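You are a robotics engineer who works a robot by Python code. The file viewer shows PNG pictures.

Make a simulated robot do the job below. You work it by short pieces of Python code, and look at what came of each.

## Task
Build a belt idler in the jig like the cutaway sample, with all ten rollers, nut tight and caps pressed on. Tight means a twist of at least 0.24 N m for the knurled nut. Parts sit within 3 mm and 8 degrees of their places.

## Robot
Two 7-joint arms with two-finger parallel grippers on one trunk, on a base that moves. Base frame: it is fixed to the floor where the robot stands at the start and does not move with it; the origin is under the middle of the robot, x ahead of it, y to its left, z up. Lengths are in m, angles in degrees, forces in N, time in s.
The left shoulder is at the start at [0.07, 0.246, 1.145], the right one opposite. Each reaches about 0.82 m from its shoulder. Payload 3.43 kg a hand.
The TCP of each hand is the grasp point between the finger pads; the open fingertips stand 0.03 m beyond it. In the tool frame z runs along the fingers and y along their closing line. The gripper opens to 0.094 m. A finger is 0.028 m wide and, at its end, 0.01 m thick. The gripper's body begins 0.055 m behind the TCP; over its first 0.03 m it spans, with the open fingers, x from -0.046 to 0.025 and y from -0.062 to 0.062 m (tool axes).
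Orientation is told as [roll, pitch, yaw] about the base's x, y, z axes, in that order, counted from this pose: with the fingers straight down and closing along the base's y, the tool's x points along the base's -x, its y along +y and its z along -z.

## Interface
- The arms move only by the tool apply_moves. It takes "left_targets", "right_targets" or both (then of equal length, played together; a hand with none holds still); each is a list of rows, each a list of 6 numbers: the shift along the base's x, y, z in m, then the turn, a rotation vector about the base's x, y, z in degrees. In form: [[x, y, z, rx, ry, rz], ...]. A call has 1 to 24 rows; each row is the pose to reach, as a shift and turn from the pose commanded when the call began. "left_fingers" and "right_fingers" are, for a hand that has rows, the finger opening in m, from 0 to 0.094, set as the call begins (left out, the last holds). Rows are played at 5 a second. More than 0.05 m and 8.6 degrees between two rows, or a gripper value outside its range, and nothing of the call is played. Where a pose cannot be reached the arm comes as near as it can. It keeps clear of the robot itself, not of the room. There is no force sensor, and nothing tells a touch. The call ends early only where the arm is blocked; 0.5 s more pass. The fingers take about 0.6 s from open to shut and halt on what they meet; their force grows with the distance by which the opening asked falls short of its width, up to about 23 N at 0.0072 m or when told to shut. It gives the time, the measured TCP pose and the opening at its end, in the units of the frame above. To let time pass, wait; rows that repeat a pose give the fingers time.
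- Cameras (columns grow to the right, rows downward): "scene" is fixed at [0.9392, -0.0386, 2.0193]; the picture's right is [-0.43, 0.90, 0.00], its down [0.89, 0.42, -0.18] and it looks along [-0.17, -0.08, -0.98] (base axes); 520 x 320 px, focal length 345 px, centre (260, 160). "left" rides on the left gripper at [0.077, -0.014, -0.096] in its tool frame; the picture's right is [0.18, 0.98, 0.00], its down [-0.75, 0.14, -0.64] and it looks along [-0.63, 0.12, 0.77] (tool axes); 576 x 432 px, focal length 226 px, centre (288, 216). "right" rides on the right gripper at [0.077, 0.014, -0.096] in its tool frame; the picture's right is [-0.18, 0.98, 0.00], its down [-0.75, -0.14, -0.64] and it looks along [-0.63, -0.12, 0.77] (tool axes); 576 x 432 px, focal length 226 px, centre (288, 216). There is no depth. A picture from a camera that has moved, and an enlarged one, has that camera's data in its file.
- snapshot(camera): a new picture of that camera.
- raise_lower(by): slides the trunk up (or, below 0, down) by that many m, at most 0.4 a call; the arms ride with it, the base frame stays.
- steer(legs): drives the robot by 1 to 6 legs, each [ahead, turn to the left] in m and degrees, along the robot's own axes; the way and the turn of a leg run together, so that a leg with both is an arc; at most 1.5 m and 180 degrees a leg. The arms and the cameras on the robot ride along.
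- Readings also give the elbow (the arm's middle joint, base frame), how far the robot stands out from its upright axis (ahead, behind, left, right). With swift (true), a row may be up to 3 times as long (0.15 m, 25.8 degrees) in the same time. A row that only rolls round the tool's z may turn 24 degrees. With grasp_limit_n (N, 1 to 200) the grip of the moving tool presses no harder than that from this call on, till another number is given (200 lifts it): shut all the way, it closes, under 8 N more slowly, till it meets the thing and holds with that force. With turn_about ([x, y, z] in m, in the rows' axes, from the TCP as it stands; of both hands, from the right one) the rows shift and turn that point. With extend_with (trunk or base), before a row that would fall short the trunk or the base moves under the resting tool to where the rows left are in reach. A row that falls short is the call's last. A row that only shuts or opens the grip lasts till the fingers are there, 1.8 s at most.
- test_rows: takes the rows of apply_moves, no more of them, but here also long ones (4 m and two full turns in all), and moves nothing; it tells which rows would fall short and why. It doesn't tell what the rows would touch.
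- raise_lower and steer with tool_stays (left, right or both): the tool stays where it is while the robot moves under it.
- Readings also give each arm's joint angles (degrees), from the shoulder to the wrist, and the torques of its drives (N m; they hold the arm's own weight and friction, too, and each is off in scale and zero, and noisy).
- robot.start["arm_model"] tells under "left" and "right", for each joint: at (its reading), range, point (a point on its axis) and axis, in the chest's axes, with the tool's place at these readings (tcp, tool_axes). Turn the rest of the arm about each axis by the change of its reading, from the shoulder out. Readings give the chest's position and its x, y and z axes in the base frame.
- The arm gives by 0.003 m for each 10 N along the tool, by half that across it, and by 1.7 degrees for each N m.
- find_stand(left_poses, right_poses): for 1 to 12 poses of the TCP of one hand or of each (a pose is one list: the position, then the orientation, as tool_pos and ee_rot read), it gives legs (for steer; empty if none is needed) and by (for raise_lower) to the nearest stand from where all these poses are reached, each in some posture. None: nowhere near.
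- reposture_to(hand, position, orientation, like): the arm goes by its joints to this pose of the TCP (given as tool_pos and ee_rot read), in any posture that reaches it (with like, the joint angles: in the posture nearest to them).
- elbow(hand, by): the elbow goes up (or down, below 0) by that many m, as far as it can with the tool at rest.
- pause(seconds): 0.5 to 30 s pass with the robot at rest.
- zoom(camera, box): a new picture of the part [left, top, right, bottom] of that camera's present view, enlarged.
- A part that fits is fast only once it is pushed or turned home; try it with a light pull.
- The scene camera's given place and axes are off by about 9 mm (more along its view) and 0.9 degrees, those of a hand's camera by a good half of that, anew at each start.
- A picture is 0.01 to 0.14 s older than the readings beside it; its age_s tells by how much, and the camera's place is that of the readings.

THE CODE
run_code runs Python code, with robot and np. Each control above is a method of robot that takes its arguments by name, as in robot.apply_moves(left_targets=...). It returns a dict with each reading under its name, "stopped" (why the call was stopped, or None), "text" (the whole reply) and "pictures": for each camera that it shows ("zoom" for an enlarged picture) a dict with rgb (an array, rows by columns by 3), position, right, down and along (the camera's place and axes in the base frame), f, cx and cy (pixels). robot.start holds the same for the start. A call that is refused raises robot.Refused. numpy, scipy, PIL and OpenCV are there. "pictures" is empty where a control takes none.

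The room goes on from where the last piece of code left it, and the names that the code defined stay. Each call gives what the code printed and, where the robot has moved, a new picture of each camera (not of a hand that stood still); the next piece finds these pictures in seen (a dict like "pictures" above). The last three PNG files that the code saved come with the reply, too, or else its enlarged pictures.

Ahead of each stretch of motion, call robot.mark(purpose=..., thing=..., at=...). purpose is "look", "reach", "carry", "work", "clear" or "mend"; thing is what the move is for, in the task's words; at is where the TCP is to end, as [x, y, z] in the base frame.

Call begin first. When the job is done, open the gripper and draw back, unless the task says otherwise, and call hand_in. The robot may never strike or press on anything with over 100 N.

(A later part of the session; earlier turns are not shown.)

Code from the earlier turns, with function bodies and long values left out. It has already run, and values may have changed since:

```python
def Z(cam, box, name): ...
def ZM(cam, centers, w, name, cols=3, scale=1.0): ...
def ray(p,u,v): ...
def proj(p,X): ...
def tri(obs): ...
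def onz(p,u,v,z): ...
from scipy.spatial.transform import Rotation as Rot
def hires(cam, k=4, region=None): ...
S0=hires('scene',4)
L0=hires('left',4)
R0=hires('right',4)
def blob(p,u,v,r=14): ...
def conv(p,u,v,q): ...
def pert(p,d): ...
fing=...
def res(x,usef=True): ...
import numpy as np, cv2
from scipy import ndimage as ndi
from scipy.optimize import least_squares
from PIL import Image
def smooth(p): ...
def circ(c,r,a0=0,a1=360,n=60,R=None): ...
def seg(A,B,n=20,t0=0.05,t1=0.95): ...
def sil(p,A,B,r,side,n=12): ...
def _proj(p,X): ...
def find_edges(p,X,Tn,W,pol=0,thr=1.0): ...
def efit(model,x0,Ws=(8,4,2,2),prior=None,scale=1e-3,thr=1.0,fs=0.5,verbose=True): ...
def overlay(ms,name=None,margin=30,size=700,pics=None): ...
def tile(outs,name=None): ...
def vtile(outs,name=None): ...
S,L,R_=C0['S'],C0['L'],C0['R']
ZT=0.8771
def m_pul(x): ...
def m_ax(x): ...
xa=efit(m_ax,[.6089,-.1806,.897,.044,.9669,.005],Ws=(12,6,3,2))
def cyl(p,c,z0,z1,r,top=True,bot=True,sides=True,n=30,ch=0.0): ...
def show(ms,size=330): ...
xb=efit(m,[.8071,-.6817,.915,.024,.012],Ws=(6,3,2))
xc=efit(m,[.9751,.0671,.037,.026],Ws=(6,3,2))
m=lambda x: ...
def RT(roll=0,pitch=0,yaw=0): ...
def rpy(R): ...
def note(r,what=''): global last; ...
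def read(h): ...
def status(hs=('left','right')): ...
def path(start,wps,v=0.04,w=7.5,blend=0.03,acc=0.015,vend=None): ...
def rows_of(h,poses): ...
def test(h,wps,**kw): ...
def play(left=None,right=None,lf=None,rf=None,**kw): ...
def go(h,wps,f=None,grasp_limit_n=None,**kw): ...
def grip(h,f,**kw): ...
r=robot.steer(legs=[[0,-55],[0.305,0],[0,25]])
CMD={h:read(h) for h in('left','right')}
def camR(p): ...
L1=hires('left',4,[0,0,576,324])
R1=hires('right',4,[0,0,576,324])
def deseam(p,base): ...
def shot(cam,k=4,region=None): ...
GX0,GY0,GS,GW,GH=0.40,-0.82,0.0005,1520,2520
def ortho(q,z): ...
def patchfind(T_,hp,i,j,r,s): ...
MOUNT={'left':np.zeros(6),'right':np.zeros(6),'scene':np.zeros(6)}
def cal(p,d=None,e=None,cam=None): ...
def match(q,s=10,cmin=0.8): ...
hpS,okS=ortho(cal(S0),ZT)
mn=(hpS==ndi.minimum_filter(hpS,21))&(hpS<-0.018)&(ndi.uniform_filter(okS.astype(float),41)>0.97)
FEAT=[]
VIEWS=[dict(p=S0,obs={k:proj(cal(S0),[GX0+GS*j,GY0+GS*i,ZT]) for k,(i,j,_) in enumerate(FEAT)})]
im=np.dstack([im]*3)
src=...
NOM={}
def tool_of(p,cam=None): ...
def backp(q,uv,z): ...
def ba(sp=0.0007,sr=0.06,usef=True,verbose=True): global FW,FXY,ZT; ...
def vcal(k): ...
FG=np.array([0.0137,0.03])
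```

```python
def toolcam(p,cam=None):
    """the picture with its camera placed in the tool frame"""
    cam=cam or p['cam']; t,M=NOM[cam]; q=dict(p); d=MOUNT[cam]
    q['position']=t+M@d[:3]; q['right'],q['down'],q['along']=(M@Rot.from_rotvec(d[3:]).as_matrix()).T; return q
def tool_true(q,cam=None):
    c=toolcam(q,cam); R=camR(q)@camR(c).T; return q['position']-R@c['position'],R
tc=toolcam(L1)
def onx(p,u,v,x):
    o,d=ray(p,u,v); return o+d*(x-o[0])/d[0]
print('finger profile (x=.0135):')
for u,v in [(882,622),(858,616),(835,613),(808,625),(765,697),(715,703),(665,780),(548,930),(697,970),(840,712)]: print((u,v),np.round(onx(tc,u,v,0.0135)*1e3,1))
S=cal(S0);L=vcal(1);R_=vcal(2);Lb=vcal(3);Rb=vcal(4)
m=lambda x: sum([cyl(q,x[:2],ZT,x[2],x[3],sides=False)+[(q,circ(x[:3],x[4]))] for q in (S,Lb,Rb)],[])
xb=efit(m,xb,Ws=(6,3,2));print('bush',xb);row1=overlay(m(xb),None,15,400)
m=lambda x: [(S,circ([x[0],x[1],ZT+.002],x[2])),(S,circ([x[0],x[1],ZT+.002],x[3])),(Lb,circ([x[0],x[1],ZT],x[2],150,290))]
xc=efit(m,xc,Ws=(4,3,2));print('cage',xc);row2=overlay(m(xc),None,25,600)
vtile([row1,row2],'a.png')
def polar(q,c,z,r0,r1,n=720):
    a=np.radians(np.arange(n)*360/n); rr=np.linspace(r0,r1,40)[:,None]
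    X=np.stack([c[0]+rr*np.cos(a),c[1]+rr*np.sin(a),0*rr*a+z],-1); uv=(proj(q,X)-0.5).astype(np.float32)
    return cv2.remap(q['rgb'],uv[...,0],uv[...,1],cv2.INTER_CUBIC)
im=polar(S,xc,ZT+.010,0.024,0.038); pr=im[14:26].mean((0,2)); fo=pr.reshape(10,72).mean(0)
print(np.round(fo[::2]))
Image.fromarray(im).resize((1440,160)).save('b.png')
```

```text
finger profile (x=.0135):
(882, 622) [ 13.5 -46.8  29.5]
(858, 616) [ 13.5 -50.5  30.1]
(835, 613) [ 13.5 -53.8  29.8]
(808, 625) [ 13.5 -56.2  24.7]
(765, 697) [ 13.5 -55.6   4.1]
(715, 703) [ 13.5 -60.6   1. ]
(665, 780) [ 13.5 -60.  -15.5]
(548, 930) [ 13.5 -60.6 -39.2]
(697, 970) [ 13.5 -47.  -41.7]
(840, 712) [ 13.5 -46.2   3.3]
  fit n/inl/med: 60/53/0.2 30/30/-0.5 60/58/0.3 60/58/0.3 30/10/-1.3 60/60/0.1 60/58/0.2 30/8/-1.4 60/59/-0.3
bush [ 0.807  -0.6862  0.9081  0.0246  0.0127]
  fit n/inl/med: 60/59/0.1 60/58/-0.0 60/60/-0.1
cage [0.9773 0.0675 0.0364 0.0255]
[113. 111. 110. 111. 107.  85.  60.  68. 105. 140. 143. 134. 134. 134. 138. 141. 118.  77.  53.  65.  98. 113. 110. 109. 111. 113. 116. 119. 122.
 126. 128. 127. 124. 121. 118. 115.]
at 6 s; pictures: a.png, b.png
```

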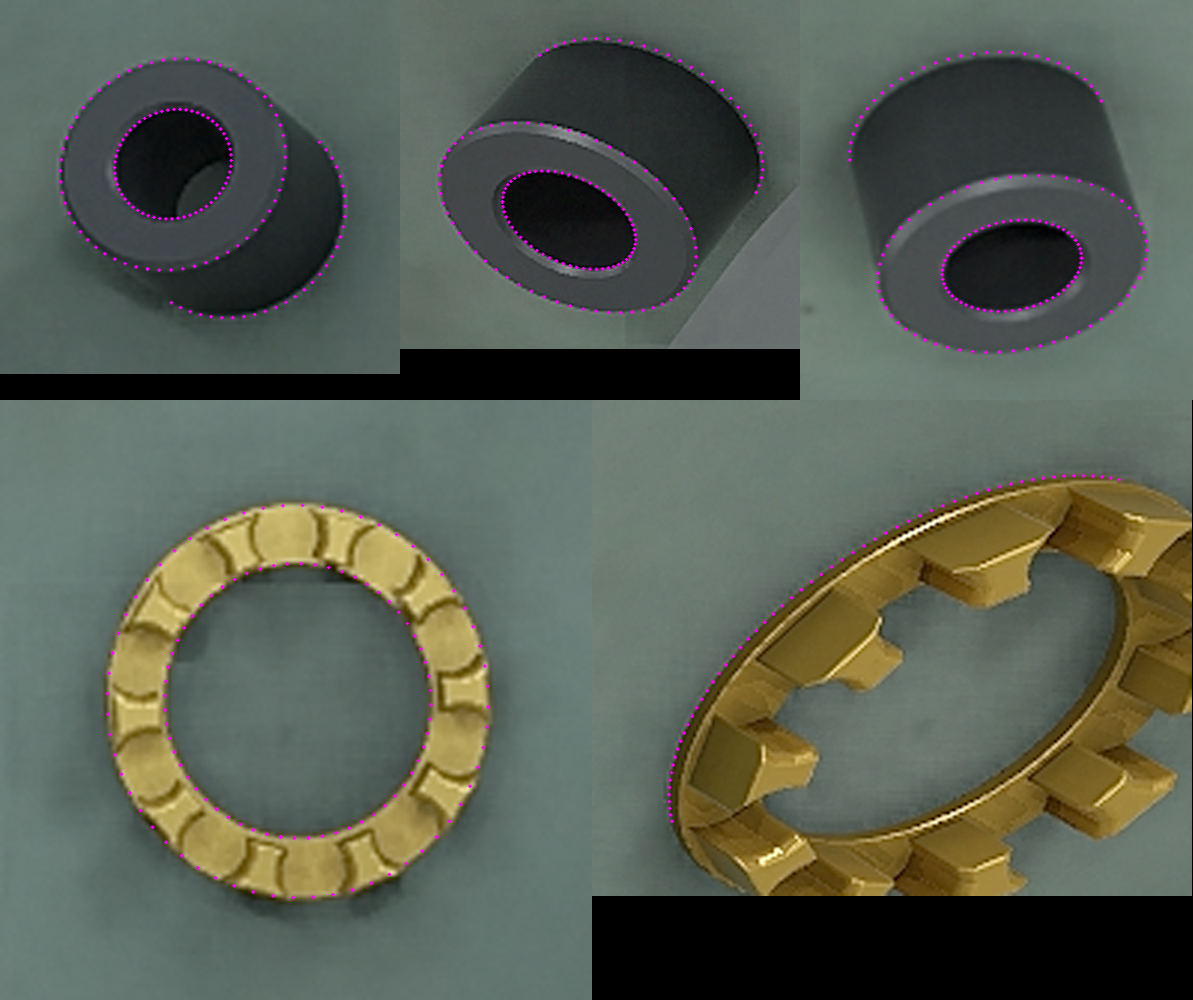

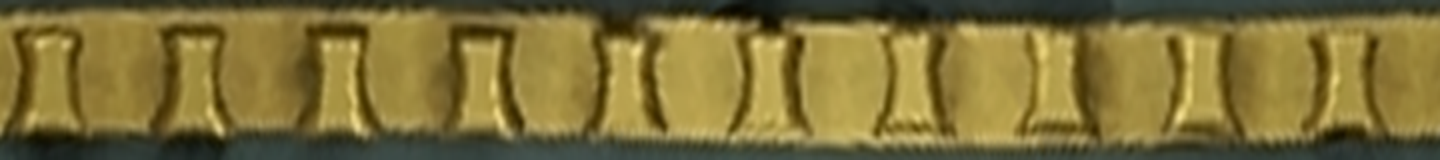

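```python
CMD['left']=(tool_true(Lb)[0],RT(0,0,-30)); CMD['right']=(tool_true(Rb)[0],RT(0,0,-30)); print(CMD)
def tcp_for(tip,R): return np.asarray(tip,float)-0.03*R[:,2]
Rc=RT(0,-10,12.2)
tipc=np.array([xc[0],xc[1],ZT+0.0038])
pre=tcp_for(tipc+[0,0,0.045],Rc)
wps=[([0.88,0.01,1.12],RT(0,-7,2)),(pre,Rc)]
t=test('left',wps+[(tcp_for(tipc,Rc),Rc)],blend=0.06)
if 'every row' in t:
    robot.mark(purpose='reach',thing='roller cage',at=tcp_for(tipc,Rc).tolist())
    r=go('left',wps,f=0.088,blend=0.06); status(['left'])
```

```text
{'left': (array([ 0.7194, -0.3183,  1.1935]), array([[-0.866,  0.5  ,  0.   ],
       [ 0.5  ,  0.866,  0.   ],
       [ 0.   ,  0.   , -1.   ]])), 'right': (array([ 0.4485, -0.5758,  1.1858]), array([[-0.866,  0.5  ,  0.   ],
       [ 0.5  ,  0.866,  0.   ],
       [ 0.   ,  0.   , -1.   ]]))}
left 17 rows: every row is in reach
left pos [0.9724 0.0683 0.956 ] rot [-0.1, -10.0, 12.3] gap 0.0882 | read-cmd mm [0.2 1.9 1.1] deg [-0.1  -0.02  0.08]
   q [125.2, 50.7, 4.1, 46.8, -14.0, -72.2, 31.5] tq [12.7, -7.64, 3.73, -6.81, -0.1, 0.34, -0.08] elbow [0.6179, 0.0376, 1.2276]
   clock 9.8 chest [0.1744, -0.2508, 1.1444] base [0.173, -0.2471, -30.1]
at 10 s; pictures: scene, left
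```

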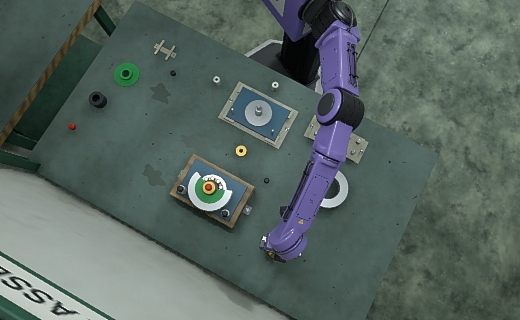

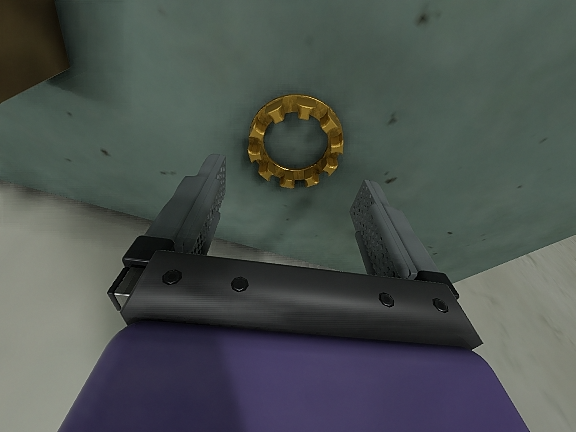

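```python
src=r'''
def pnp(p,obs,sp=0.001,sr=0.1):
    ids=[k for k in obs if FW[k]>0]; uv=np.array([obs[k] for k in ids]).reshape(-1,2); X=FXY[ids]
    sig=np.array([0.00012+0.00012*min(1,0.03/abs(FEAT[k][2]).max()) for k in ids])[:,None]
    f=lambda e: np.r_[((backp(cal(p,None,e),uv,ZT)-X)/sig).ravel(),e[:3]/sp,e[3:]/np.radians(sr)]
    s=least_squares(f,np.zeros(6),x_scale=1e-3,loss='soft_l1'); H=s.jac.T@s.jac
    d=np.linalg.norm(backp(cal(p,None,s.x),uv,ZT)-X,axis=1)
    return s.x,H,(np.median(d) if len(d) else 0)
def look(h,k=4,region=None,add=False):
    p=shot(h,k,region); obs=match(cal(p),s=10); e,H,md=pnp(p,obs); q=cal(p,None,e); q['raw']=p; q['e']=e; q['H']=H; q['obs']=obs
    t,R=tool_true(q); c=CMD[h]
    print(h,'specks',len(obs),'med %.2f'%(md*1e3),'e',np.round(e*[1e3,1e3,1e3,57.3,57.3,57.3],2),'sd',np.round(np.sqrt(np.diag(np.linalg.inv(H)))*[1e3,1e3,1e3,57.3,57.3,57.3],2))
    print('   tool',t,np.round(rpy(R),2),'minus cmd',np.round((t-c[0])*1e3,2),np.round(Rot.from_matrix(R@c[1].T).as_rotvec(degrees=True),2))
    if add: VIEWS.append(dict(p=p,obs=obs,e=e))
    return q
def ringm(q,c,z,r,side,n=40,R=None,pad=8):
    """near (towards the camera) or far half of a level circle"""
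    w=q['position']-np.array([c[0],c[1],z])
    if R is not None: w=R.T@w
    a=np.degrees(np.arctan2(w[1],w[0])); h=np.degrees(np.arccos(min(1,r/np.linalg.norm(w[:2]))))
    return (q,circ([c[0],c[1],z],r,*((a-h+pad,a+h-pad) if side=='near' else (a+h+pad,a+360-h-pad)),n,R))
'''
open('lib5.py','w').write(src); exec(src)
q=look('left',add=True); ba(); q=vcal(len(VIEWS)-1); print(tool_true(q)[0]-CMD['left'][0])
S=cal(S0)
m=lambda x: [ringm(q,x,ZT+.0003,x[2],'near'),ringm(q,x,ZT+.0003,x[3],'far'),(S,circ([x[0],x[1],ZT+.002],x[2])),(S,circ([x[0],x[1],ZT+.002],x[3]))]
xc=efit(m,xc,Ws=(8,4,2));print('cage',xc)
ms=m(xc)[:2]+[(q,circ([xc[0],xc[1],ZT+.012],.0355,n=100))]
overlay(ms,'a.png',30,1100);
```

```text
left specks 16 med 0.22 e [ 0.66 -3.64 -1.15  0.02  0.16  0.02] sd [0.23 0.25 0.28 0.04 0.09 0.04]
   tool [0.9744 0.066  0.956 ] [-0.   -9.87 12.23] minus cmd [ 2.24 -0.39  1.11] [-0.03  0.13  0.03]
scene [ 6.33 13.6   8.29  0.04  0.78 -0.71] +- [0.72 0.73 1.03 0.02 0.03 0.05]
left [-4.02 -0.72 -2.7   0.2   0.07  0.03] +- [0.26 0.4  0.69 0.04 0.05 0.05]
right [-1.58 -1.91  1.53  0.04 -0.08 -0.16] +- [0.26 0.4  0.67 0.04 0.05 0.06]
ZT 0.8771 +- 0.86 [0.0136 0.0299] finger res [-0.6  1.2  0.   0.4 -0.6  2.1 -0.4 -0.8  2.1 -0.6 -2.  -0.4 -2.7 -0.8  2.3  1.6]
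0 scene 180 med mm 0.07 [0. 0. 0. 0. 0. 0.]
1 left 49 med mm 0.07 [-0.74  0.49  0.46  0.03 -0.07 -0.02]
2 right 68 med mm 0.06 [-0.28 -0.42 -0.27 -0.03 -0.01 -0.03]
3 left 77 med mm 0.07 [0.92 0.8  0.12 0.04 0.05 0.04]
4 right 50 med mm 0.07 [ 0.13  0.66  0.9   0.04 -0.01  0.02]
5 left 16 med mm 0.13 [-0.08 -1.6  -1.14 -0.04  0.03 -0.02]
[0.0017 0.0015 0.0013]
  fit n/inl/med: 40/33/-0.0 33/20/0.3 60/46/0.2 60/44/-0.5
cage [0.977  0.0691 0.0363 0.0259]
at 10 s; pictures: a.png
```

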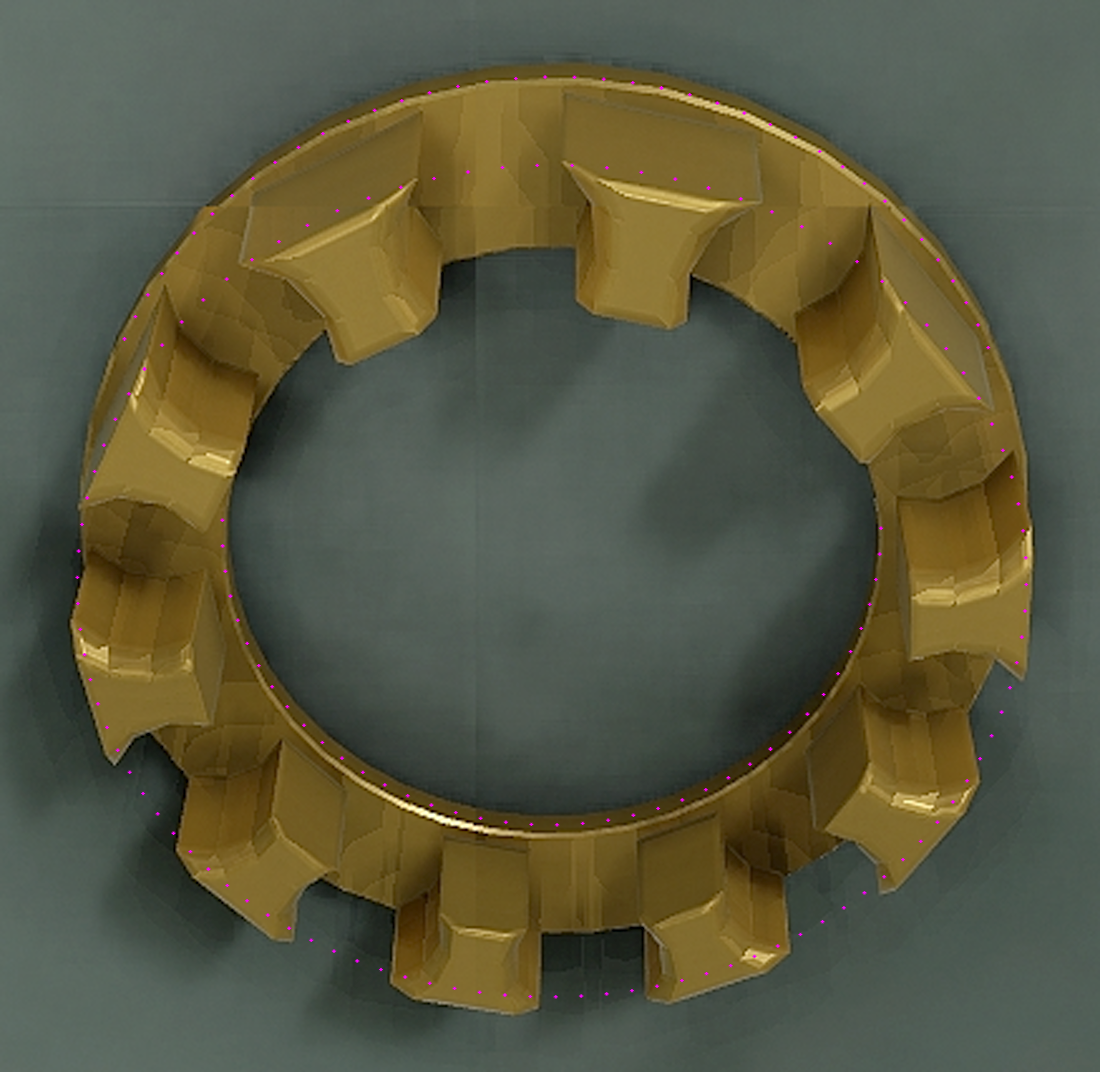

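```python
m=lambda x: [ringm(q,x,ZT+.002,x[2],'near',pad=20),ringm(q,x,ZT+.002,x[3],'far',pad=20),(S,circ([x[0],x[1],ZT+.002],x[2])),(S,circ([x[0],x[1],ZT+.002],x[3]))]
xc=efit(m,[.9765,.069,.0364,.0255],Ws=(4,2));print('cage',xc)
def sync(h,q):
    """take the measured tool pose as the commanded one (rows are relative)"""
    CMD[h]=tool_true(q)
sync('left',q)
tipc=np.array([xc[0]+0.001,xc[1],ZT+0.0042])
go('left',[(tcp_for(tipc,Rc),Rc)],v=0.02,acc=0.01,vend=0.006); status(['left'])
grip('left',0.0); status(['left'])
```

```text
fit n/inl/med: 40/39/0.0 40/39/0.2 60/58/-0.0 60/58/-0.1
cage [0.9767 0.069  0.0365 0.0256]
left pos [0.9695 0.0674 0.911 ] rot [-0.1, -10.4, 12.2] gap 0.0883 | read-cmd mm [-3.1 -0.5  0.1] deg [-0.01 -0.41 -0.02]
   q [119.5, 50.9, 5.0, 47.4, -14.3, -65.7, 29.2] tq [10.32, -6.14, 2.8, -3.57, 0.33, -0.02, 0.0] elbow [0.6216, 0.0309, 1.2098]
   clock 11.0 chest [0.1729, -0.2511, 1.1444] base [0.173, -0.2471, -30.1]
left pos [0.9695 0.065  0.9123] rot [0.0, -10.0, 12.2] gap 0.0727 | read-cmd mm [-3.1 -2.9  1.4] deg [0. 0. 0.]
   q [119.3, 50.9, 5.1, 47.2, -14.0, -66.1, 29.3] tq [9.97, -5.91, 2.53, -5.85, 0.04, 0.18, 0.03] elbow [0.6233, 0.031, 1.2115]
   clock 11.9 chest [0.1728, -0.2513, 1.1443] base [0.173, -0.2471, -30.1]
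at 12 s; pictures: scene, left
```

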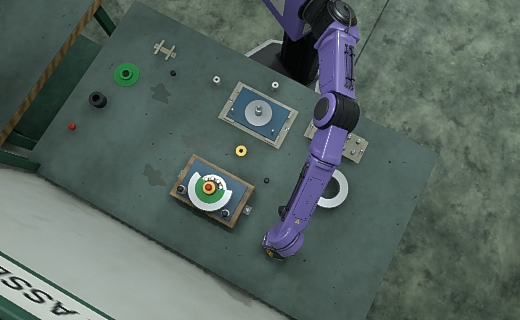

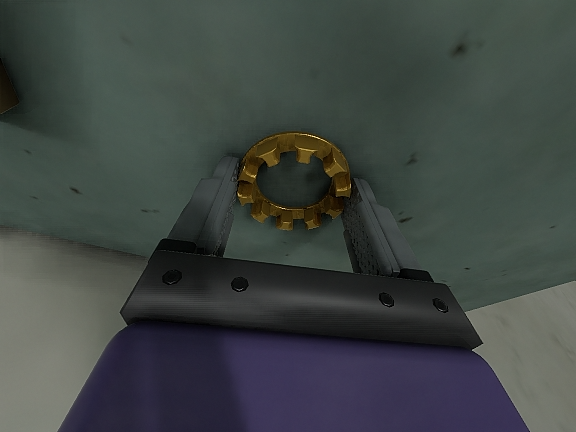

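```python
q=look('left',add=True); ba(); q=vcal(len(VIEWS)-1); t,R=tool_true(q); print(t-CMD['left'][0],rpy(R))
m=lambda x: [ringm(q,x,x[2],.0365,'near',pad=25),ringm(q,x,x[2],.0256,'far',pad=25)]
x=efit(m,[.9767,.069,ZT+.002],Ws=(8,4,2));print('cage',x, 'in tool',R.T@(x-t))
cage_in=R.T@(x-t); cage_R=R.T.copy()
overlay(m(x),'a.png',60,900);
S=cal(S0);L=vcal(1);R_=vcal(2)
def m_ax(x):
    c=x[:2]
    return [(S,circ([*c,x[2]],x[3])),ringm(L,c,x[2],x[3],'far'),ringm(R_,c,x[2],x[3],'far')]+[ringm(q,c,x[4],x[5],'far',n=20) for q in (S,R_)]+[(q,sil(q,[*c,.905],[*c,.93],x[6],sd)) for q in (L,R_) for sd in(-1,1)]+[ringm(q,c,x[2],x[6],'near',n=20) for q in (L,R_)]
xa=efit(m_ax,[*xa[:4],.969,.0049,.012],Ws=(8,4,3,2));print('axle',xa)
overlay(m_ax(xa),'b.png',20,600)
AX=xa[:2].copy(); ZW=xa[2]
tgt=np.array([*AX,0.985])-R@cage_in
test('left',[(t+[0,0,0.10],Rc),([0.78,-0.03,1.07],Rc),(tgt,Rc),(tgt-[0,0,0.083],Rc)],blend=0.05)
```

```text
left specks 11 med 0.09 e [ 0.99 -1.84 -0.9  -0.03 -0.04  0.14] sd [0.14 0.12 0.13 0.02 0.05 0.03]
   tool [0.9713 0.0655 0.9119] [ -0.02 -10.21  12.26] minus cmd [-1.29 -2.39  0.97] [ 0.02 -0.21  0.05]
scene [ 6.93 13.35  8.41  0.04  0.78 -0.75] +- [0.66 0.69 0.95 0.02 0.03 0.05]
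left [-4.15 -0.8  -2.89  0.18  0.11 -0.03] +- [0.25 0.4  0.69 0.04 0.05 0.05]
right [-1.62 -1.88  1.37  0.04 -0.05 -0.19] +- [0.26 0.4  0.66 0.04 0.05 0.05]
ZT 0.8776 +- 0.81 [0.0136 0.0299] finger res [ 0.1  1.4 -0.2  1.2 -1.1  2.7  0.  -0.6  2.2 -1.  -2.4 -0.2 -3.2 -0.6  2.4  1.4]
0 scene 180 med mm 0.07 [0. 0. 0. 0. 0. 0.]
1 left 49 med mm 0.08 [-1.07  0.58  0.59  0.03 -0.06 -0.05]
2 right 68 med mm 0.06 [-0.36 -0.41 -0.19 -0.03 -0.01 -0.02]
3 left 77 med mm 0.07 [0.96 1.19 0.25 0.05 0.06 0.01]
4 right 50 med mm 0.07 [ 0.35  0.85  0.97  0.04 -0.01  0.03]
5 left 16 med mm 0.13 [-0.46 -1.13 -0.94 -0.03  0.04 -0.04]
6 left 11 med mm 0.07 [ 0.53 -1.15 -0.62 -0.03 -0.03  0.08]
[-0.0017 -0.0018  0.0012] [ -0.0214 -10.2034  12.194 ]
  fit n/inl/med: 40/40/0.0 40/40/0.0
cage [0.9758 0.0675 0.8799] in tool [0.0007 0.0004 0.0326]
  fit n/inl/med: 60/60/-0.1 40/37/-0.1 40/38/0.1 20/20/-0.3 20/20/0.1 12/8/0.6 12/9/0.4 12/12/-0.2 12/12/0.1 19/18/-0.1 20/20/-0.0
axle [ 0.6096 -0.1788  0.9003  0.0456  0.9693  0.0045  0.0124]
left 18 rows: left hand would fall short: row 15, 16, 17, 18 (row 15: joint 4 at its end (1 is at the shoulder); short by 0.007 m and 0.0 degrees; the last pose is in reach with the trunk moved by 0.05 m; with extend_with the robot looks for a place from which the rows are in reach)
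at 12 s; pictures: scene, a.png, b.png
```

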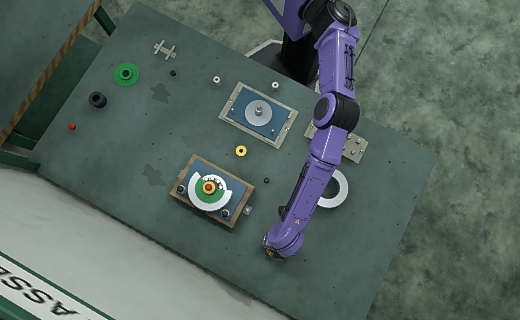

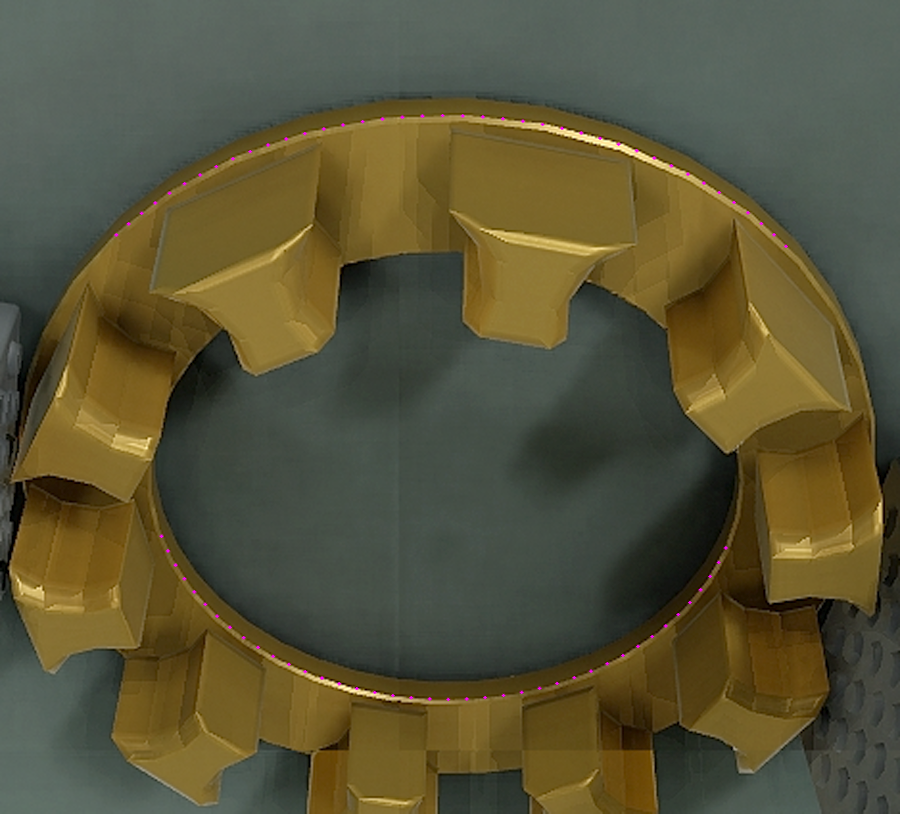

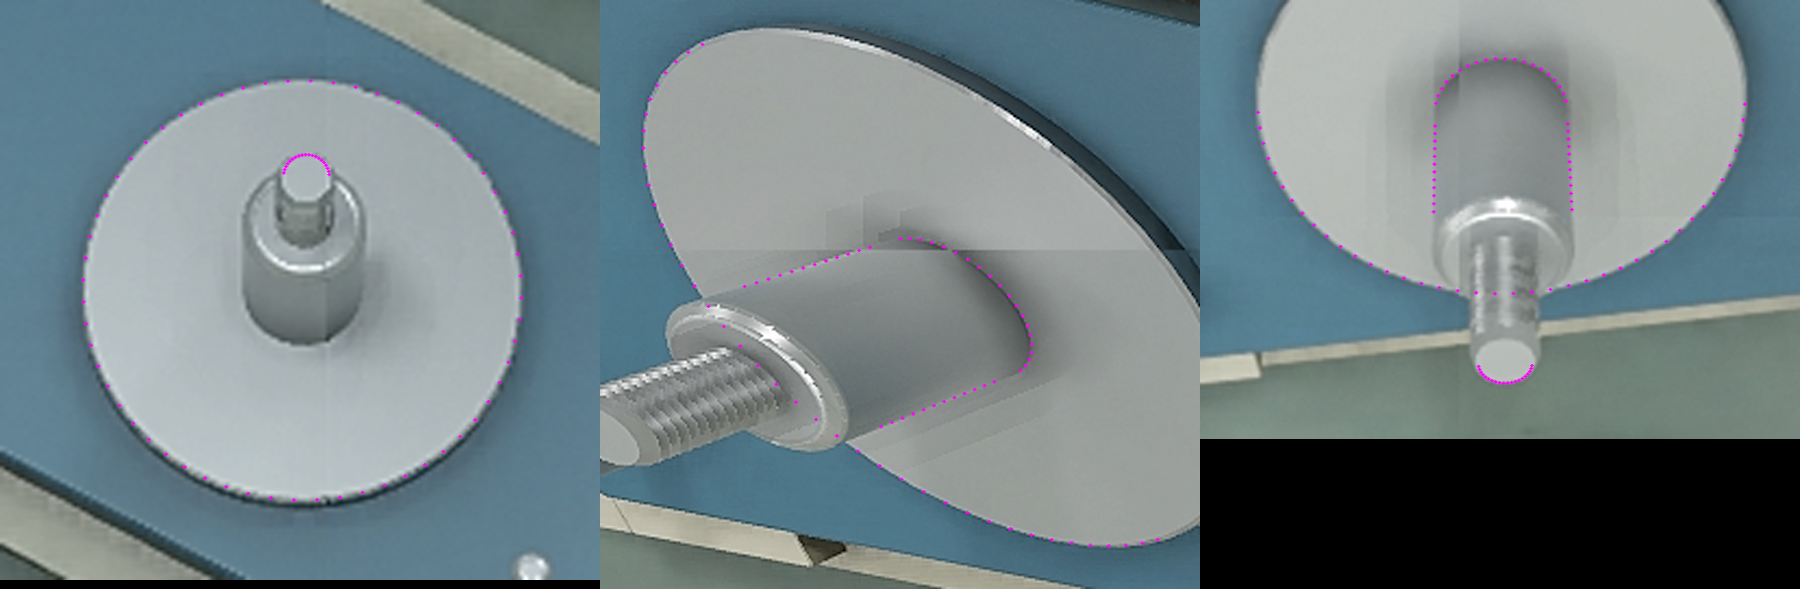

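```python
sync('left',q); t=CMD['left'][0]
tgt=np.array([*AX,0.992])-Rc@cage_in
wl=[(t+[-0.01,0,0.10],Rc),([0.78,-0.03,1.05],Rc),(tgt,Rc)]
wr=[([0.62,-0.62,1.10],RT(0,0,-25))]
a=test('left',wl,blend=0.05); b=test('right',wr,v=0.02)
if 'every row' in a and 'every row' in b:
    robot.mark(purpose='carry',thing='roller cage',at=(tgt-[0,0,0.09]).tolist())
    play(left=path(CMD['left'],wl,blend=0.05,acc=0.01),right=path(CMD['right'],wr,v=0.02,acc=0.005),rf=0.07); status()
    r=robot.steer(legs=[[0,50]],tool_stays='both'); note(r,'steer'); status(); print(r['text'][-300:])
```

```text
left 16 rows: every row is in reach
right 11 rows: right hand would fall short: row 11 (row 11: joint 7 at its end (1 is at the shoulder); short by 0.009 m and 0.0 degrees; another posture of the arm reaches the last pose; with extend_with the robot looks for a place from which the rows are in reach)
at 12 s; pictures: scene
```

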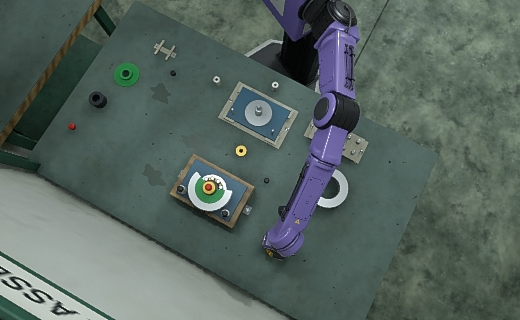

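```python
wr=[([0.62,-0.62,1.10],RT(0,0,-45))]
b=test('right',wr,v=0.02)
if 'every row' in a and 'every row' in b:
    robot.mark(purpose='carry',thing='roller cage',at=(tgt-[0,0,0.09]).tolist())
    play(left=path(CMD['left'],wl,blend=0.05,acc=0.01),right=path(CMD['right'],wr,v=0.02,acc=0.005),rf=0.07); status()
    r=robot.steer(legs=[[0,50]],tool_stays='both'); note(r,'steer'); status(); print(r['text'][-300:])
```

```text
right 11 rows: every row is in reach
left pos [ 0.6061 -0.1786  1.0211] rot [0.2, -9.8, 12.3] gap 0.0708 | read-cmd mm [ 1.3  1.7 -3.1] deg [0.15 0.24 0.13]
   q [145.0, 81.4, 49.6, 143.8, -44.9, -116.5, 140.7] tq [5.92, -4.94, 7.57, -2.16, -0.23, 0.02, -0.05] elbow [0.5458, 0.1458, 1.1876]
right pos [ 0.6184 -0.6188  1.1012] rot [-0.2, -0.2, -44.8] gap 0.07 | read-cmd mm [-1.6  1.2  1.2] deg [-0.28 -0.    0.2 ]
   q [126.4, 17.4, 58.5, 72.0, 96.2, 102.9, -154.1] tq [17.25, 0.48, 6.13, -4.81, -0.09, 0.02, -0.05] elbow [0.2864, -0.6733, 1.3008]
   clock 16.9 chest [0.1754, -0.2499, 1.1441] base [0.173, -0.2471, -30.1]
left pos [ 0.6048 -0.1796  1.0212] rot [0.3, -10.0, 12.2] gap 0.0708 | read-cmd mm [-0.   0.7 -3. ] deg [0.29 0.06 0.05]
   q [123.0, 29.2, 68.7, 114.7, -48.8, -90.1, 116.7] tq [12.45, 1.89, 8.48, -3.54, -0.3, 0.08, -0.13] elbow [0.4598, 0.1239, 1.2805]
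right pos [ 0.6206 -0.6193  1.1014] rot [-0.1, 0.0, -44.8] gap 0.07 | read-cmd mm [0.6 0.7 1.4] deg [-0.07  0.07  0.2 ]
   q [162.3, 70.2, 32.0, 108.4, 72.2, 118.4, -145.4] tq [9.48, -8.75, 7.47, -3.16, -0.1, 0.19, -0.06] elbow [0.3185, -0.7588, 1.2434]
   clock 22.4 chest [0.1759, -0.2517, 1.1461] base [0.1749, -0.249, 1.9]
85, -0.7588, 1.2434]
trunk travel left (down, up): [-0.725, 0.115]
robot x, y, heading: [0.1749, -0.249, 1.9]
stands out: [0.486, 0.272, 0.432, 0.588]
chest position: [0.1759, -0.2517, 1.1461]
chest axes: [[0.9995, 0.0308, -0.0003], [-0.0308, 0.9995, 0.0002], [0.0003, -0.0002, 1.0]]
cut short: leg 1
at 22 s; pictures: scene, right, left
```

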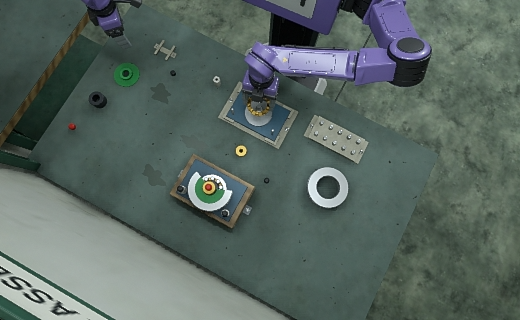

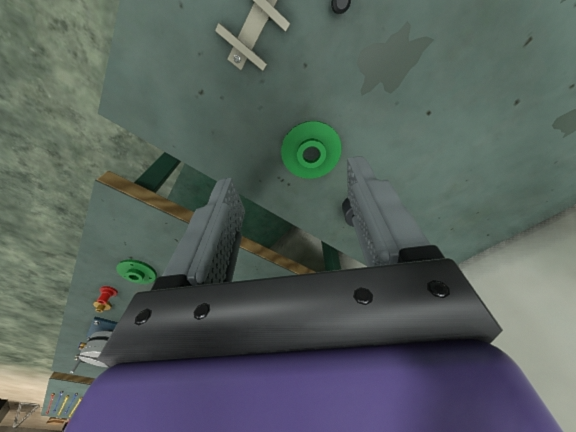

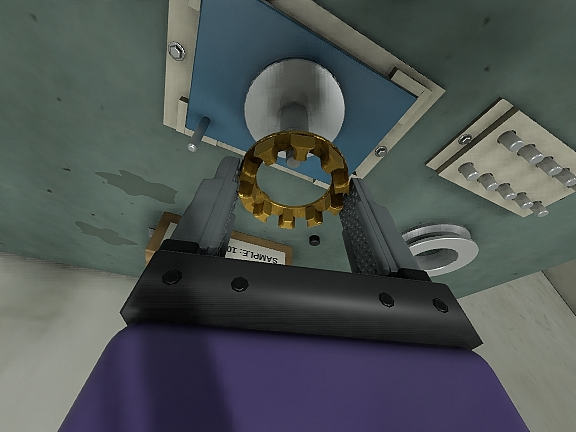

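```python
print(r['stopped'], r['text'][:200])
qr=look('right',add=True)
q=look('left',add=True); ba(); q=vcal(len(VIEWS)-1); qr=vcal(len(VIEWS)-2); t,R=tool_true(q); print(t,t-CMD['left'][0],rpy(R))
def m_cage(x,q):
    Rk=Rot.from_rotvec([x[3],x[4],0]).as_matrix()
    return [ringm(q,x,x[2],.0365,'near',pad=20,R=Rk),ringm(q,x,x[2],.0256,'far',pad=20,R=Rk)]
c0=t+R@cage_in
x=efit(lambda x:m_cage(x,q),[*c0,0,0],Ws=(8,4,2),prior=lambda x:np.r_[(x[:3]-c0)/.002,x[3:]/.1]);print('cage',x[:3],np.degrees(x[3:]), 'in tool',R.T@(x[:3]-t),cage_in)
overlay(m_cage(x,q)+[(q,circ([*AX,ZW],.0456))]+[(q,circ([*AX,ZW],.0124))],'a.png',60,1000);
```

```text
None clock: 22.4
left_tool_pos: [0.6048, -0.1796, 1.0212]
left_ee_rot: [0.3, -10.0, 12.2]
left_finger_gap: 0.0708
left_joint angles: [123.0, 29.2, 68.7, 114.7, -48.8, -90.1, 116.7]
left_joint torques: [12.
right specks 40 med 0.10 e [ 2.01  0.57 -0.67  0.11 -0.01 -0.08] sd [0.09 0.18 0.11 0.03 0.01 0.01]
   tool [ 0.6224 -0.6188  1.1004] [ -0.14   0.01 -44.8 ] minus cmd [2.41 1.21 0.35] [-0.09  0.11  0.2 ]
left specks 36 med 0.11 e [-1.09 -0.12 -1.08 -0.09  0.    0.03] sd [0.07 0.12 0.08 0.01 0.01 0.01]
   tool [ 0.6057 -0.1797  1.0222] [  0.35 -10.1   12.27] minus cmd [ 0.89  0.58 -2.02] [ 0.36 -0.02  0.13]
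scene [ 6.97 12.9   8.2   0.05  0.78 -0.72] +- [0.62 0.65 0.89 0.02 0.02 0.04]
left [-4.07 -0.75 -3.39  0.19  0.08 -0.03] +- [0.24 0.4  0.65 0.03 0.04 0.04]
right [-1.45 -1.75  1.11  0.07 -0.08 -0.13] +- [0.25 0.39 0.63 0.04 0.04 0.05]
ZT 0.8782 +- 0.76 [0.0136 0.0298] finger res [ 1.1  2.1 -1.   1.4 -1.6  2.9  1.  -0.1  1.9 -0.7 -3.9 -0.5 -4.3 -0.7  2.3  1.7]
1 left 49 med mm 0.07 [-0.79  0.55  0.66  0.06 -0.06 -0.06]
2 right 68 med mm 0.06 [-0.5  -0.43  0.08 -0.05 -0.03  0.  ]
3 left 77 med mm 0.07 [0.82 1.01 0.38 0.07 0.05 0.01]
4 right 50 med mm 0.07 [-0.16  0.84  1.27  0.01 -0.02  0.06]
5 left 16 med mm 0.13 [-0.37 -1.26 -0.73 -0.03  0.03 -0.05]
6 left 11 med mm 0.06 [ 0.61 -1.33 -0.37 -0.01 -0.03  0.07]
7 right 40 med mm 0.07 [ 1.35  0.53 -0.38  0.07 -0.02 -0.05]
8 left 36 med mm 0.07 [-1.    0.02 -0.84 -0.07  0.01  0.02]
[ 0.6058 -0.1795  1.0224] [ 0.001   0.0007 -0.0018] [  0.3684 -10.0945  12.259 ]
  fit n/inl/med: 40/40/-0.0 40/29/0.0
cage [ 0.6119 -0.1775  0.9877] [0.9148 0.0872] in tool [-0.0002  0.0004  0.0354] [0.0007 0.0004 0.0326]
at 22 s; pictures: a.png
```

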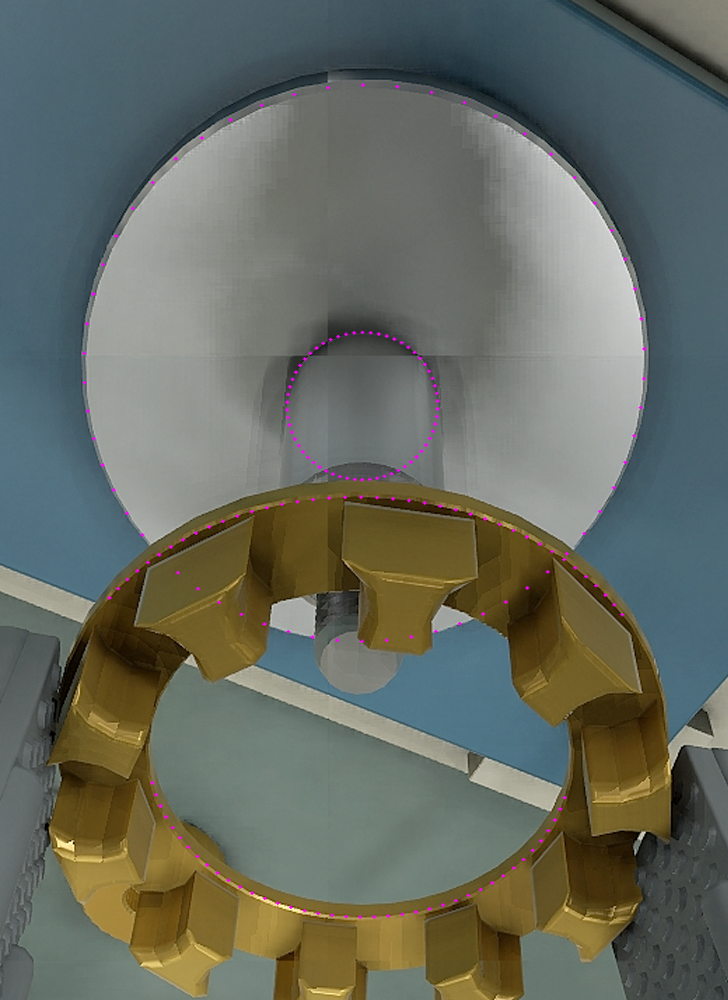

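```python
S=cal(S0);L=vcal(1);R_=vcal(2);Lb=vcal(3);Rb=vcal(4);q8=q
def m_w(x):
    return [(S,circ(x[:3],x[3])),ringm(L,x,x[2],x[3],'far'),ringm(R_,x,x[2],x[3],'far'),(q8,circ(x[:3],x[3],70,310))]
xw=efit(m_w,[*AX,ZW,.046],Ws=(6,3,2));print('washer',xw)
def m_a(x):
    c=x[:2]
    return [(p,sil(p,[*c,z0],[*c,z1],x[2],sd)) for p,z0,z1 in ((L,.91,.935),(R_,.91,.935),(S,.905,.935),(q8,.908,.93)) for sd in(-1,1)]
xa=efit(m_a,[*AX,.0124],Ws=(4,3,2),thr=0.5);print('axle',xa)
def m_t(x):
    return [(q8,circ(x[:3],x[3],n=30)),(R_,circ(x[:3],x[3],n=30)),(S,circ(x[:3],x[3],n=30))]
xt=efit(m_t,[*AX,.970,.0048],Ws=(4,3,2));print('tip',xt)
def m_s(x):
    c=x[:2]
    return [(p,sil(p,[*c,z0],[*c,z1],x[2],sd)) for p,z0,z1 in ((L,.948,.965),(R_,.958,.967)) for sd in(-1,1)]
xs=efit(m_s,[*AX,.0057],Ws=(4,3,2));print('stud',xs)
def m_sh(x): return [ringm(p,xa,x[0],x[1],'far',n=30,pad=-10) for p in (L,R_,S)]
xsh=efit(m_sh,[.940,.0122],Ws=(4,3,2));print('shoulder',xsh)
POST={}
for k,c,ps_ in (('P',[.6545,-.1065],(L,R_,S)),('M',[.6487,-.2545],(q8,R_,S))):
    mp=lambda x:[(p,sil(p,[*x[:2],.905],[*x[:2],.936],x[3],sd)) for p in ps_ for sd in(-1,1)]+[ringm(p,x,x[2],x[3]-.0004,'far',n=16,pad=20) for p in ps_]
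    POST[k]=efit(mp,[*c,.9415,.0037],Ws=(4,3,2));print(k,POST[k])
def m_sl(x): return [ringm(p,POST['P'],x[0],POST['P'][3],'near',n=16,pad=10) for p in (L,R_)]
print('plate z',efit(m_sl,[.897],Ws=(4,3,2),thr=.5))
overlay(m_a(xa)+m_t(xt)+m_s(xs)+m_sh(xsh),'a.png',25,470);
```

```text
fit n/inl/med: 60/60/-0.4 38/36/0.0 40/38/0.1 59/51/0.0
washer [ 0.6092 -0.1789  0.9005  0.0459]
  fit n/inl/med: 12/9/0.4 12/10/-0.1 12/12/0.1 12/12/-0.2 12/12/-0.1 12/12/0.1 12/7/-0.5 12/9/0.2
axle [ 0.6092 -0.1789  0.0124]
  fit n/inl/med: 25/24/0.0 30/30/0.1 30/30/-0.4
tip [ 0.6093 -0.1789  0.9693  0.0049]
  fit n/inl/med: 12/12/0.0 11/9/-0.2 12/12/-0.1 12/10/0.1
stud [ 0.6094 -0.1787  0.0058]
  fit n/inl/med: 30/26/-0.1 30/24/0.1 30/21/0.1
shoulder [0.9413 0.0125]
  fit n/inl/med: 12/12/0.0 12/10/0.2 12/12/-0.3 12/8/-0.1 12/10/0.1 11/10/-0.2 16/16/0.1 16/15/-0.1 16/15/-0.4
P [ 0.6543 -0.1065  0.9421  0.0039]
  fit n/inl/med: 12/11/-0.0 12/12/0.1 12/8/0.1 12/12/0.0 11/11/0.5 12/11/-0.2 16/13/0.4 16/16/-0.1 16/14/-0.0
M [ 0.6485 -0.2546  0.9421  0.004 ]
  fit n/inl/med: 16/16/0.0 16/14/-0.1
plate z [0.895]
at 22 s; pictures: a.png
```

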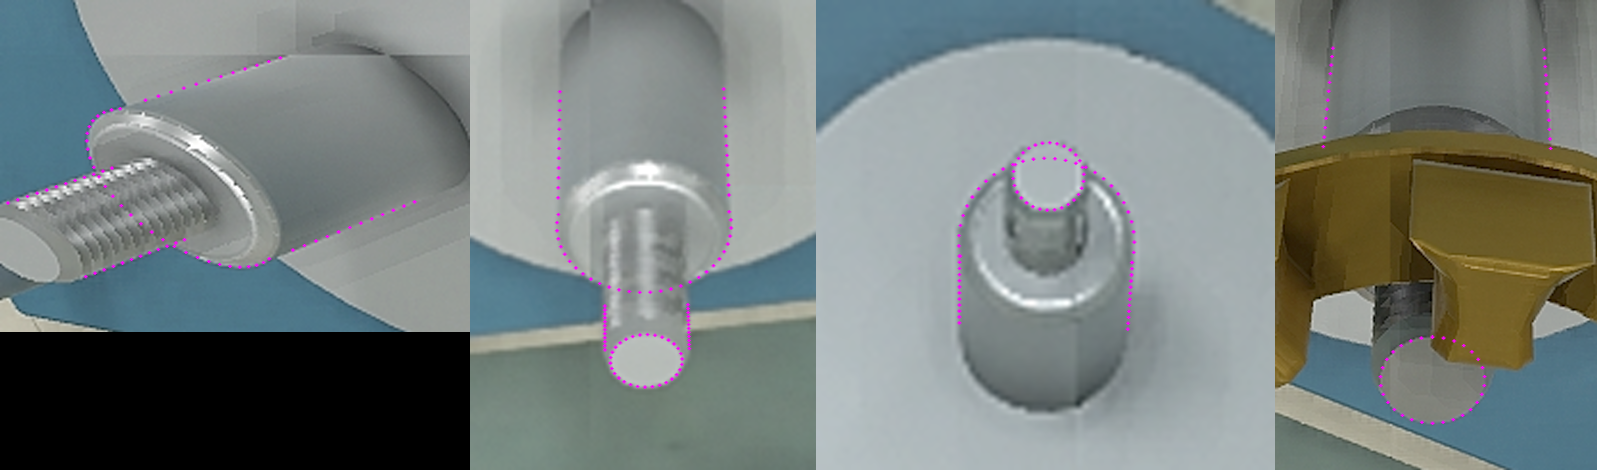

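```python
AX=np.array([0.6092,-0.1789]); ZW=0.9009
cage_in=R.T@(x[:3]-t); sync('left',q8)
tgt=np.array([*AX,ZW+.002+.004])-Rc@cage_in
go('left',[(tgt+[0,0,0.06],Rc),(tgt,Rc)],v=0.025,acc=0.01,vend=0.006,blend=0.01); status(['left'])
q=look('left'); t,R=tool_true(q); c0=t+R@cage_in
x=efit(lambda x:m_cage(x,q),[*c0,0,0],Ws=(8,4,2),prior=lambda x:np.r_[(x[:3]-c0)/.002,x[3:]/.1]);print('cage',x[:3],np.degrees(x[3:]), 'in tool',R.T@(x[:3]-t),cage_in)
mw=lambda w:[(q,circ(w[:3],.0459,110,280)),(q,circ(w[:3],.0459,-40,60))]+[(q,sil(q,[*w[:2],.92],[*w[:2],.938],.0124,sd)) for sd in(-1,1)]+[(q,circ([*w[:2],w[2]+.0688],.0049,n=30))]
w=efit(mw,[*AX,.9005],Ws=(6,3,2));print('washer',w)
overlay(m_cage(x,q)+mw(w),'a.png',60,1000);
```

```text
left pos [ 0.6016 -0.1793  0.941 ] rot [-0.1, -10.1, 12.6] gap 0.0708 | read-cmd mm [-1.5  1.4 -0.7] deg [-0.07 -0.12  0.38]
   q [115.4, 27.4, 63.2, 116.6, -63.0, -81.0, 118.9] tq [12.62, 0.64, 8.96, -2.32, -0.3, 0.16, -0.03] elbow [0.4819, 0.1158, 1.247]
   clock 24.1 chest [0.1749, -0.2513, 1.1445] base [0.1749, -0.249, 1.8]
left specks 19 med 0.11 e [ 0.78 -1.02 -0.13  0.   -0.06 -0.09] sd [0.09 0.14 0.08 0.01 0.01 0.01]
   tool [ 0.6034 -0.18    0.9421] [ -0.04 -10.18  12.4 ] minus cmd [0.31 0.66 0.4 ] [-0.   -0.18  0.19]
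  fit n/inl/med: 40/40/0.0 30/22/0.1
cage [ 0.6097 -0.1777  0.9063] [1.9077 1.5112] in tool [-0.0002  0.001   0.0364] [-0.0002  0.0004  0.0354]
  fit n/inl/med: 58/58/-0.0 39/24/0.2 12/9/-0.7 12/11/0.7 20/17/0.3
washer [ 0.6091 -0.1789  0.9006]
at 24 s; pictures: scene, left, a.png
```

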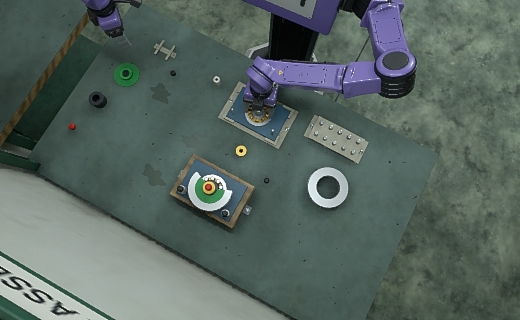

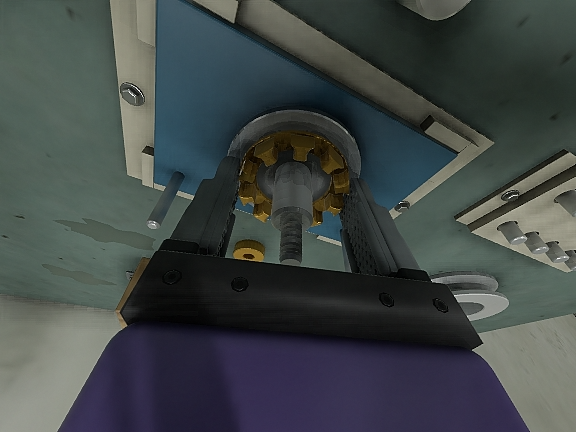

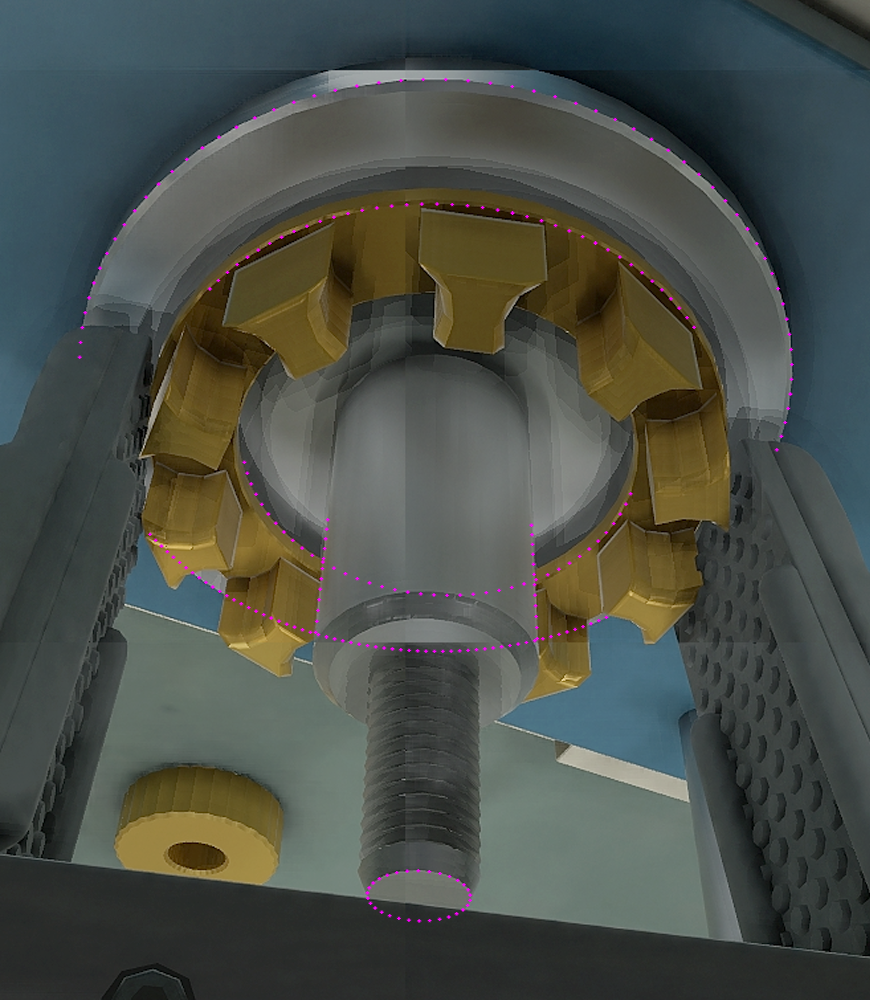

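```python
ta,tb=toolcam(q8),toolcam(q)
A=q8['rgb'][480:940,920:1440];B=q['rgb'][480:940,920:1440]
def edg(A): 
    g=cv2.GaussianBlur(np.sqrt(A.astype(np.float32)+4),(0,0),1); return np.clip(np.hypot(cv2.Sobel(g,-1,1,0),cv2.Sobel(g,-1,0,1)).mean(2)*130,0,255).astype(np.uint8)
Image.fromarray(np.dstack([edg(A),edg(B),edg(B)])).resize((1300,1150),Image.BICUBIC).save('a.png')
Rk0=RT(0,-10.2,0).T
def m_ct(x,tq):
    Rk=Rot.from_rotvec([0,x[3],0]).as_matrix()@Rk0; c=x[:3]; up=Rk[:,2]
    return [(tq,circ(c-0.0002*up,.0365,125,235,40,Rk)),(tq,circ(c-0.0018*up,.0364,125,235,40,Rk)),(tq,circ(c-0.0018*up,.0256,-55,55,40,Rk)),(tq,circ(c-0.0002*up,.0256,-55,55,40,Rk))]
tt=toolcam(vcal(6))
outs=[]
for tq,c0 in ((tt,[.0007,.0004,.0326]),(ta,cage_in),(tb,cage_in)):
    y=efit(lambda x:m_ct(x,tq),[*c0,0],Ws=(3,2,2)); print(y[:3],np.degrees(y[3])); outs.append(overlay(m_ct(y,tq),None,30,640))
tile(outs,'b.png');
```

```text
fit n/inl/med: 40/33/0.3 37/22/-0.6 27/8/1.2 40/40/-0.2
[0.0004 0.0004 0.0329] -0.6661897427780398
  fit n/inl/med: 40/40/0.2 40/14/-1.2 39/28/-0.4 30/15/1.0
[-0.0002  0.0003  0.0355] 0.45011299864590576
  fit n/inl/med: 40/39/0.3 40/16/-1.2 16/7/-0.1 23/15/0.0
[-0.0004  0.0004  0.0354] -0.21453300473596745
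at 24 s; pictures: a.png, b.png
```

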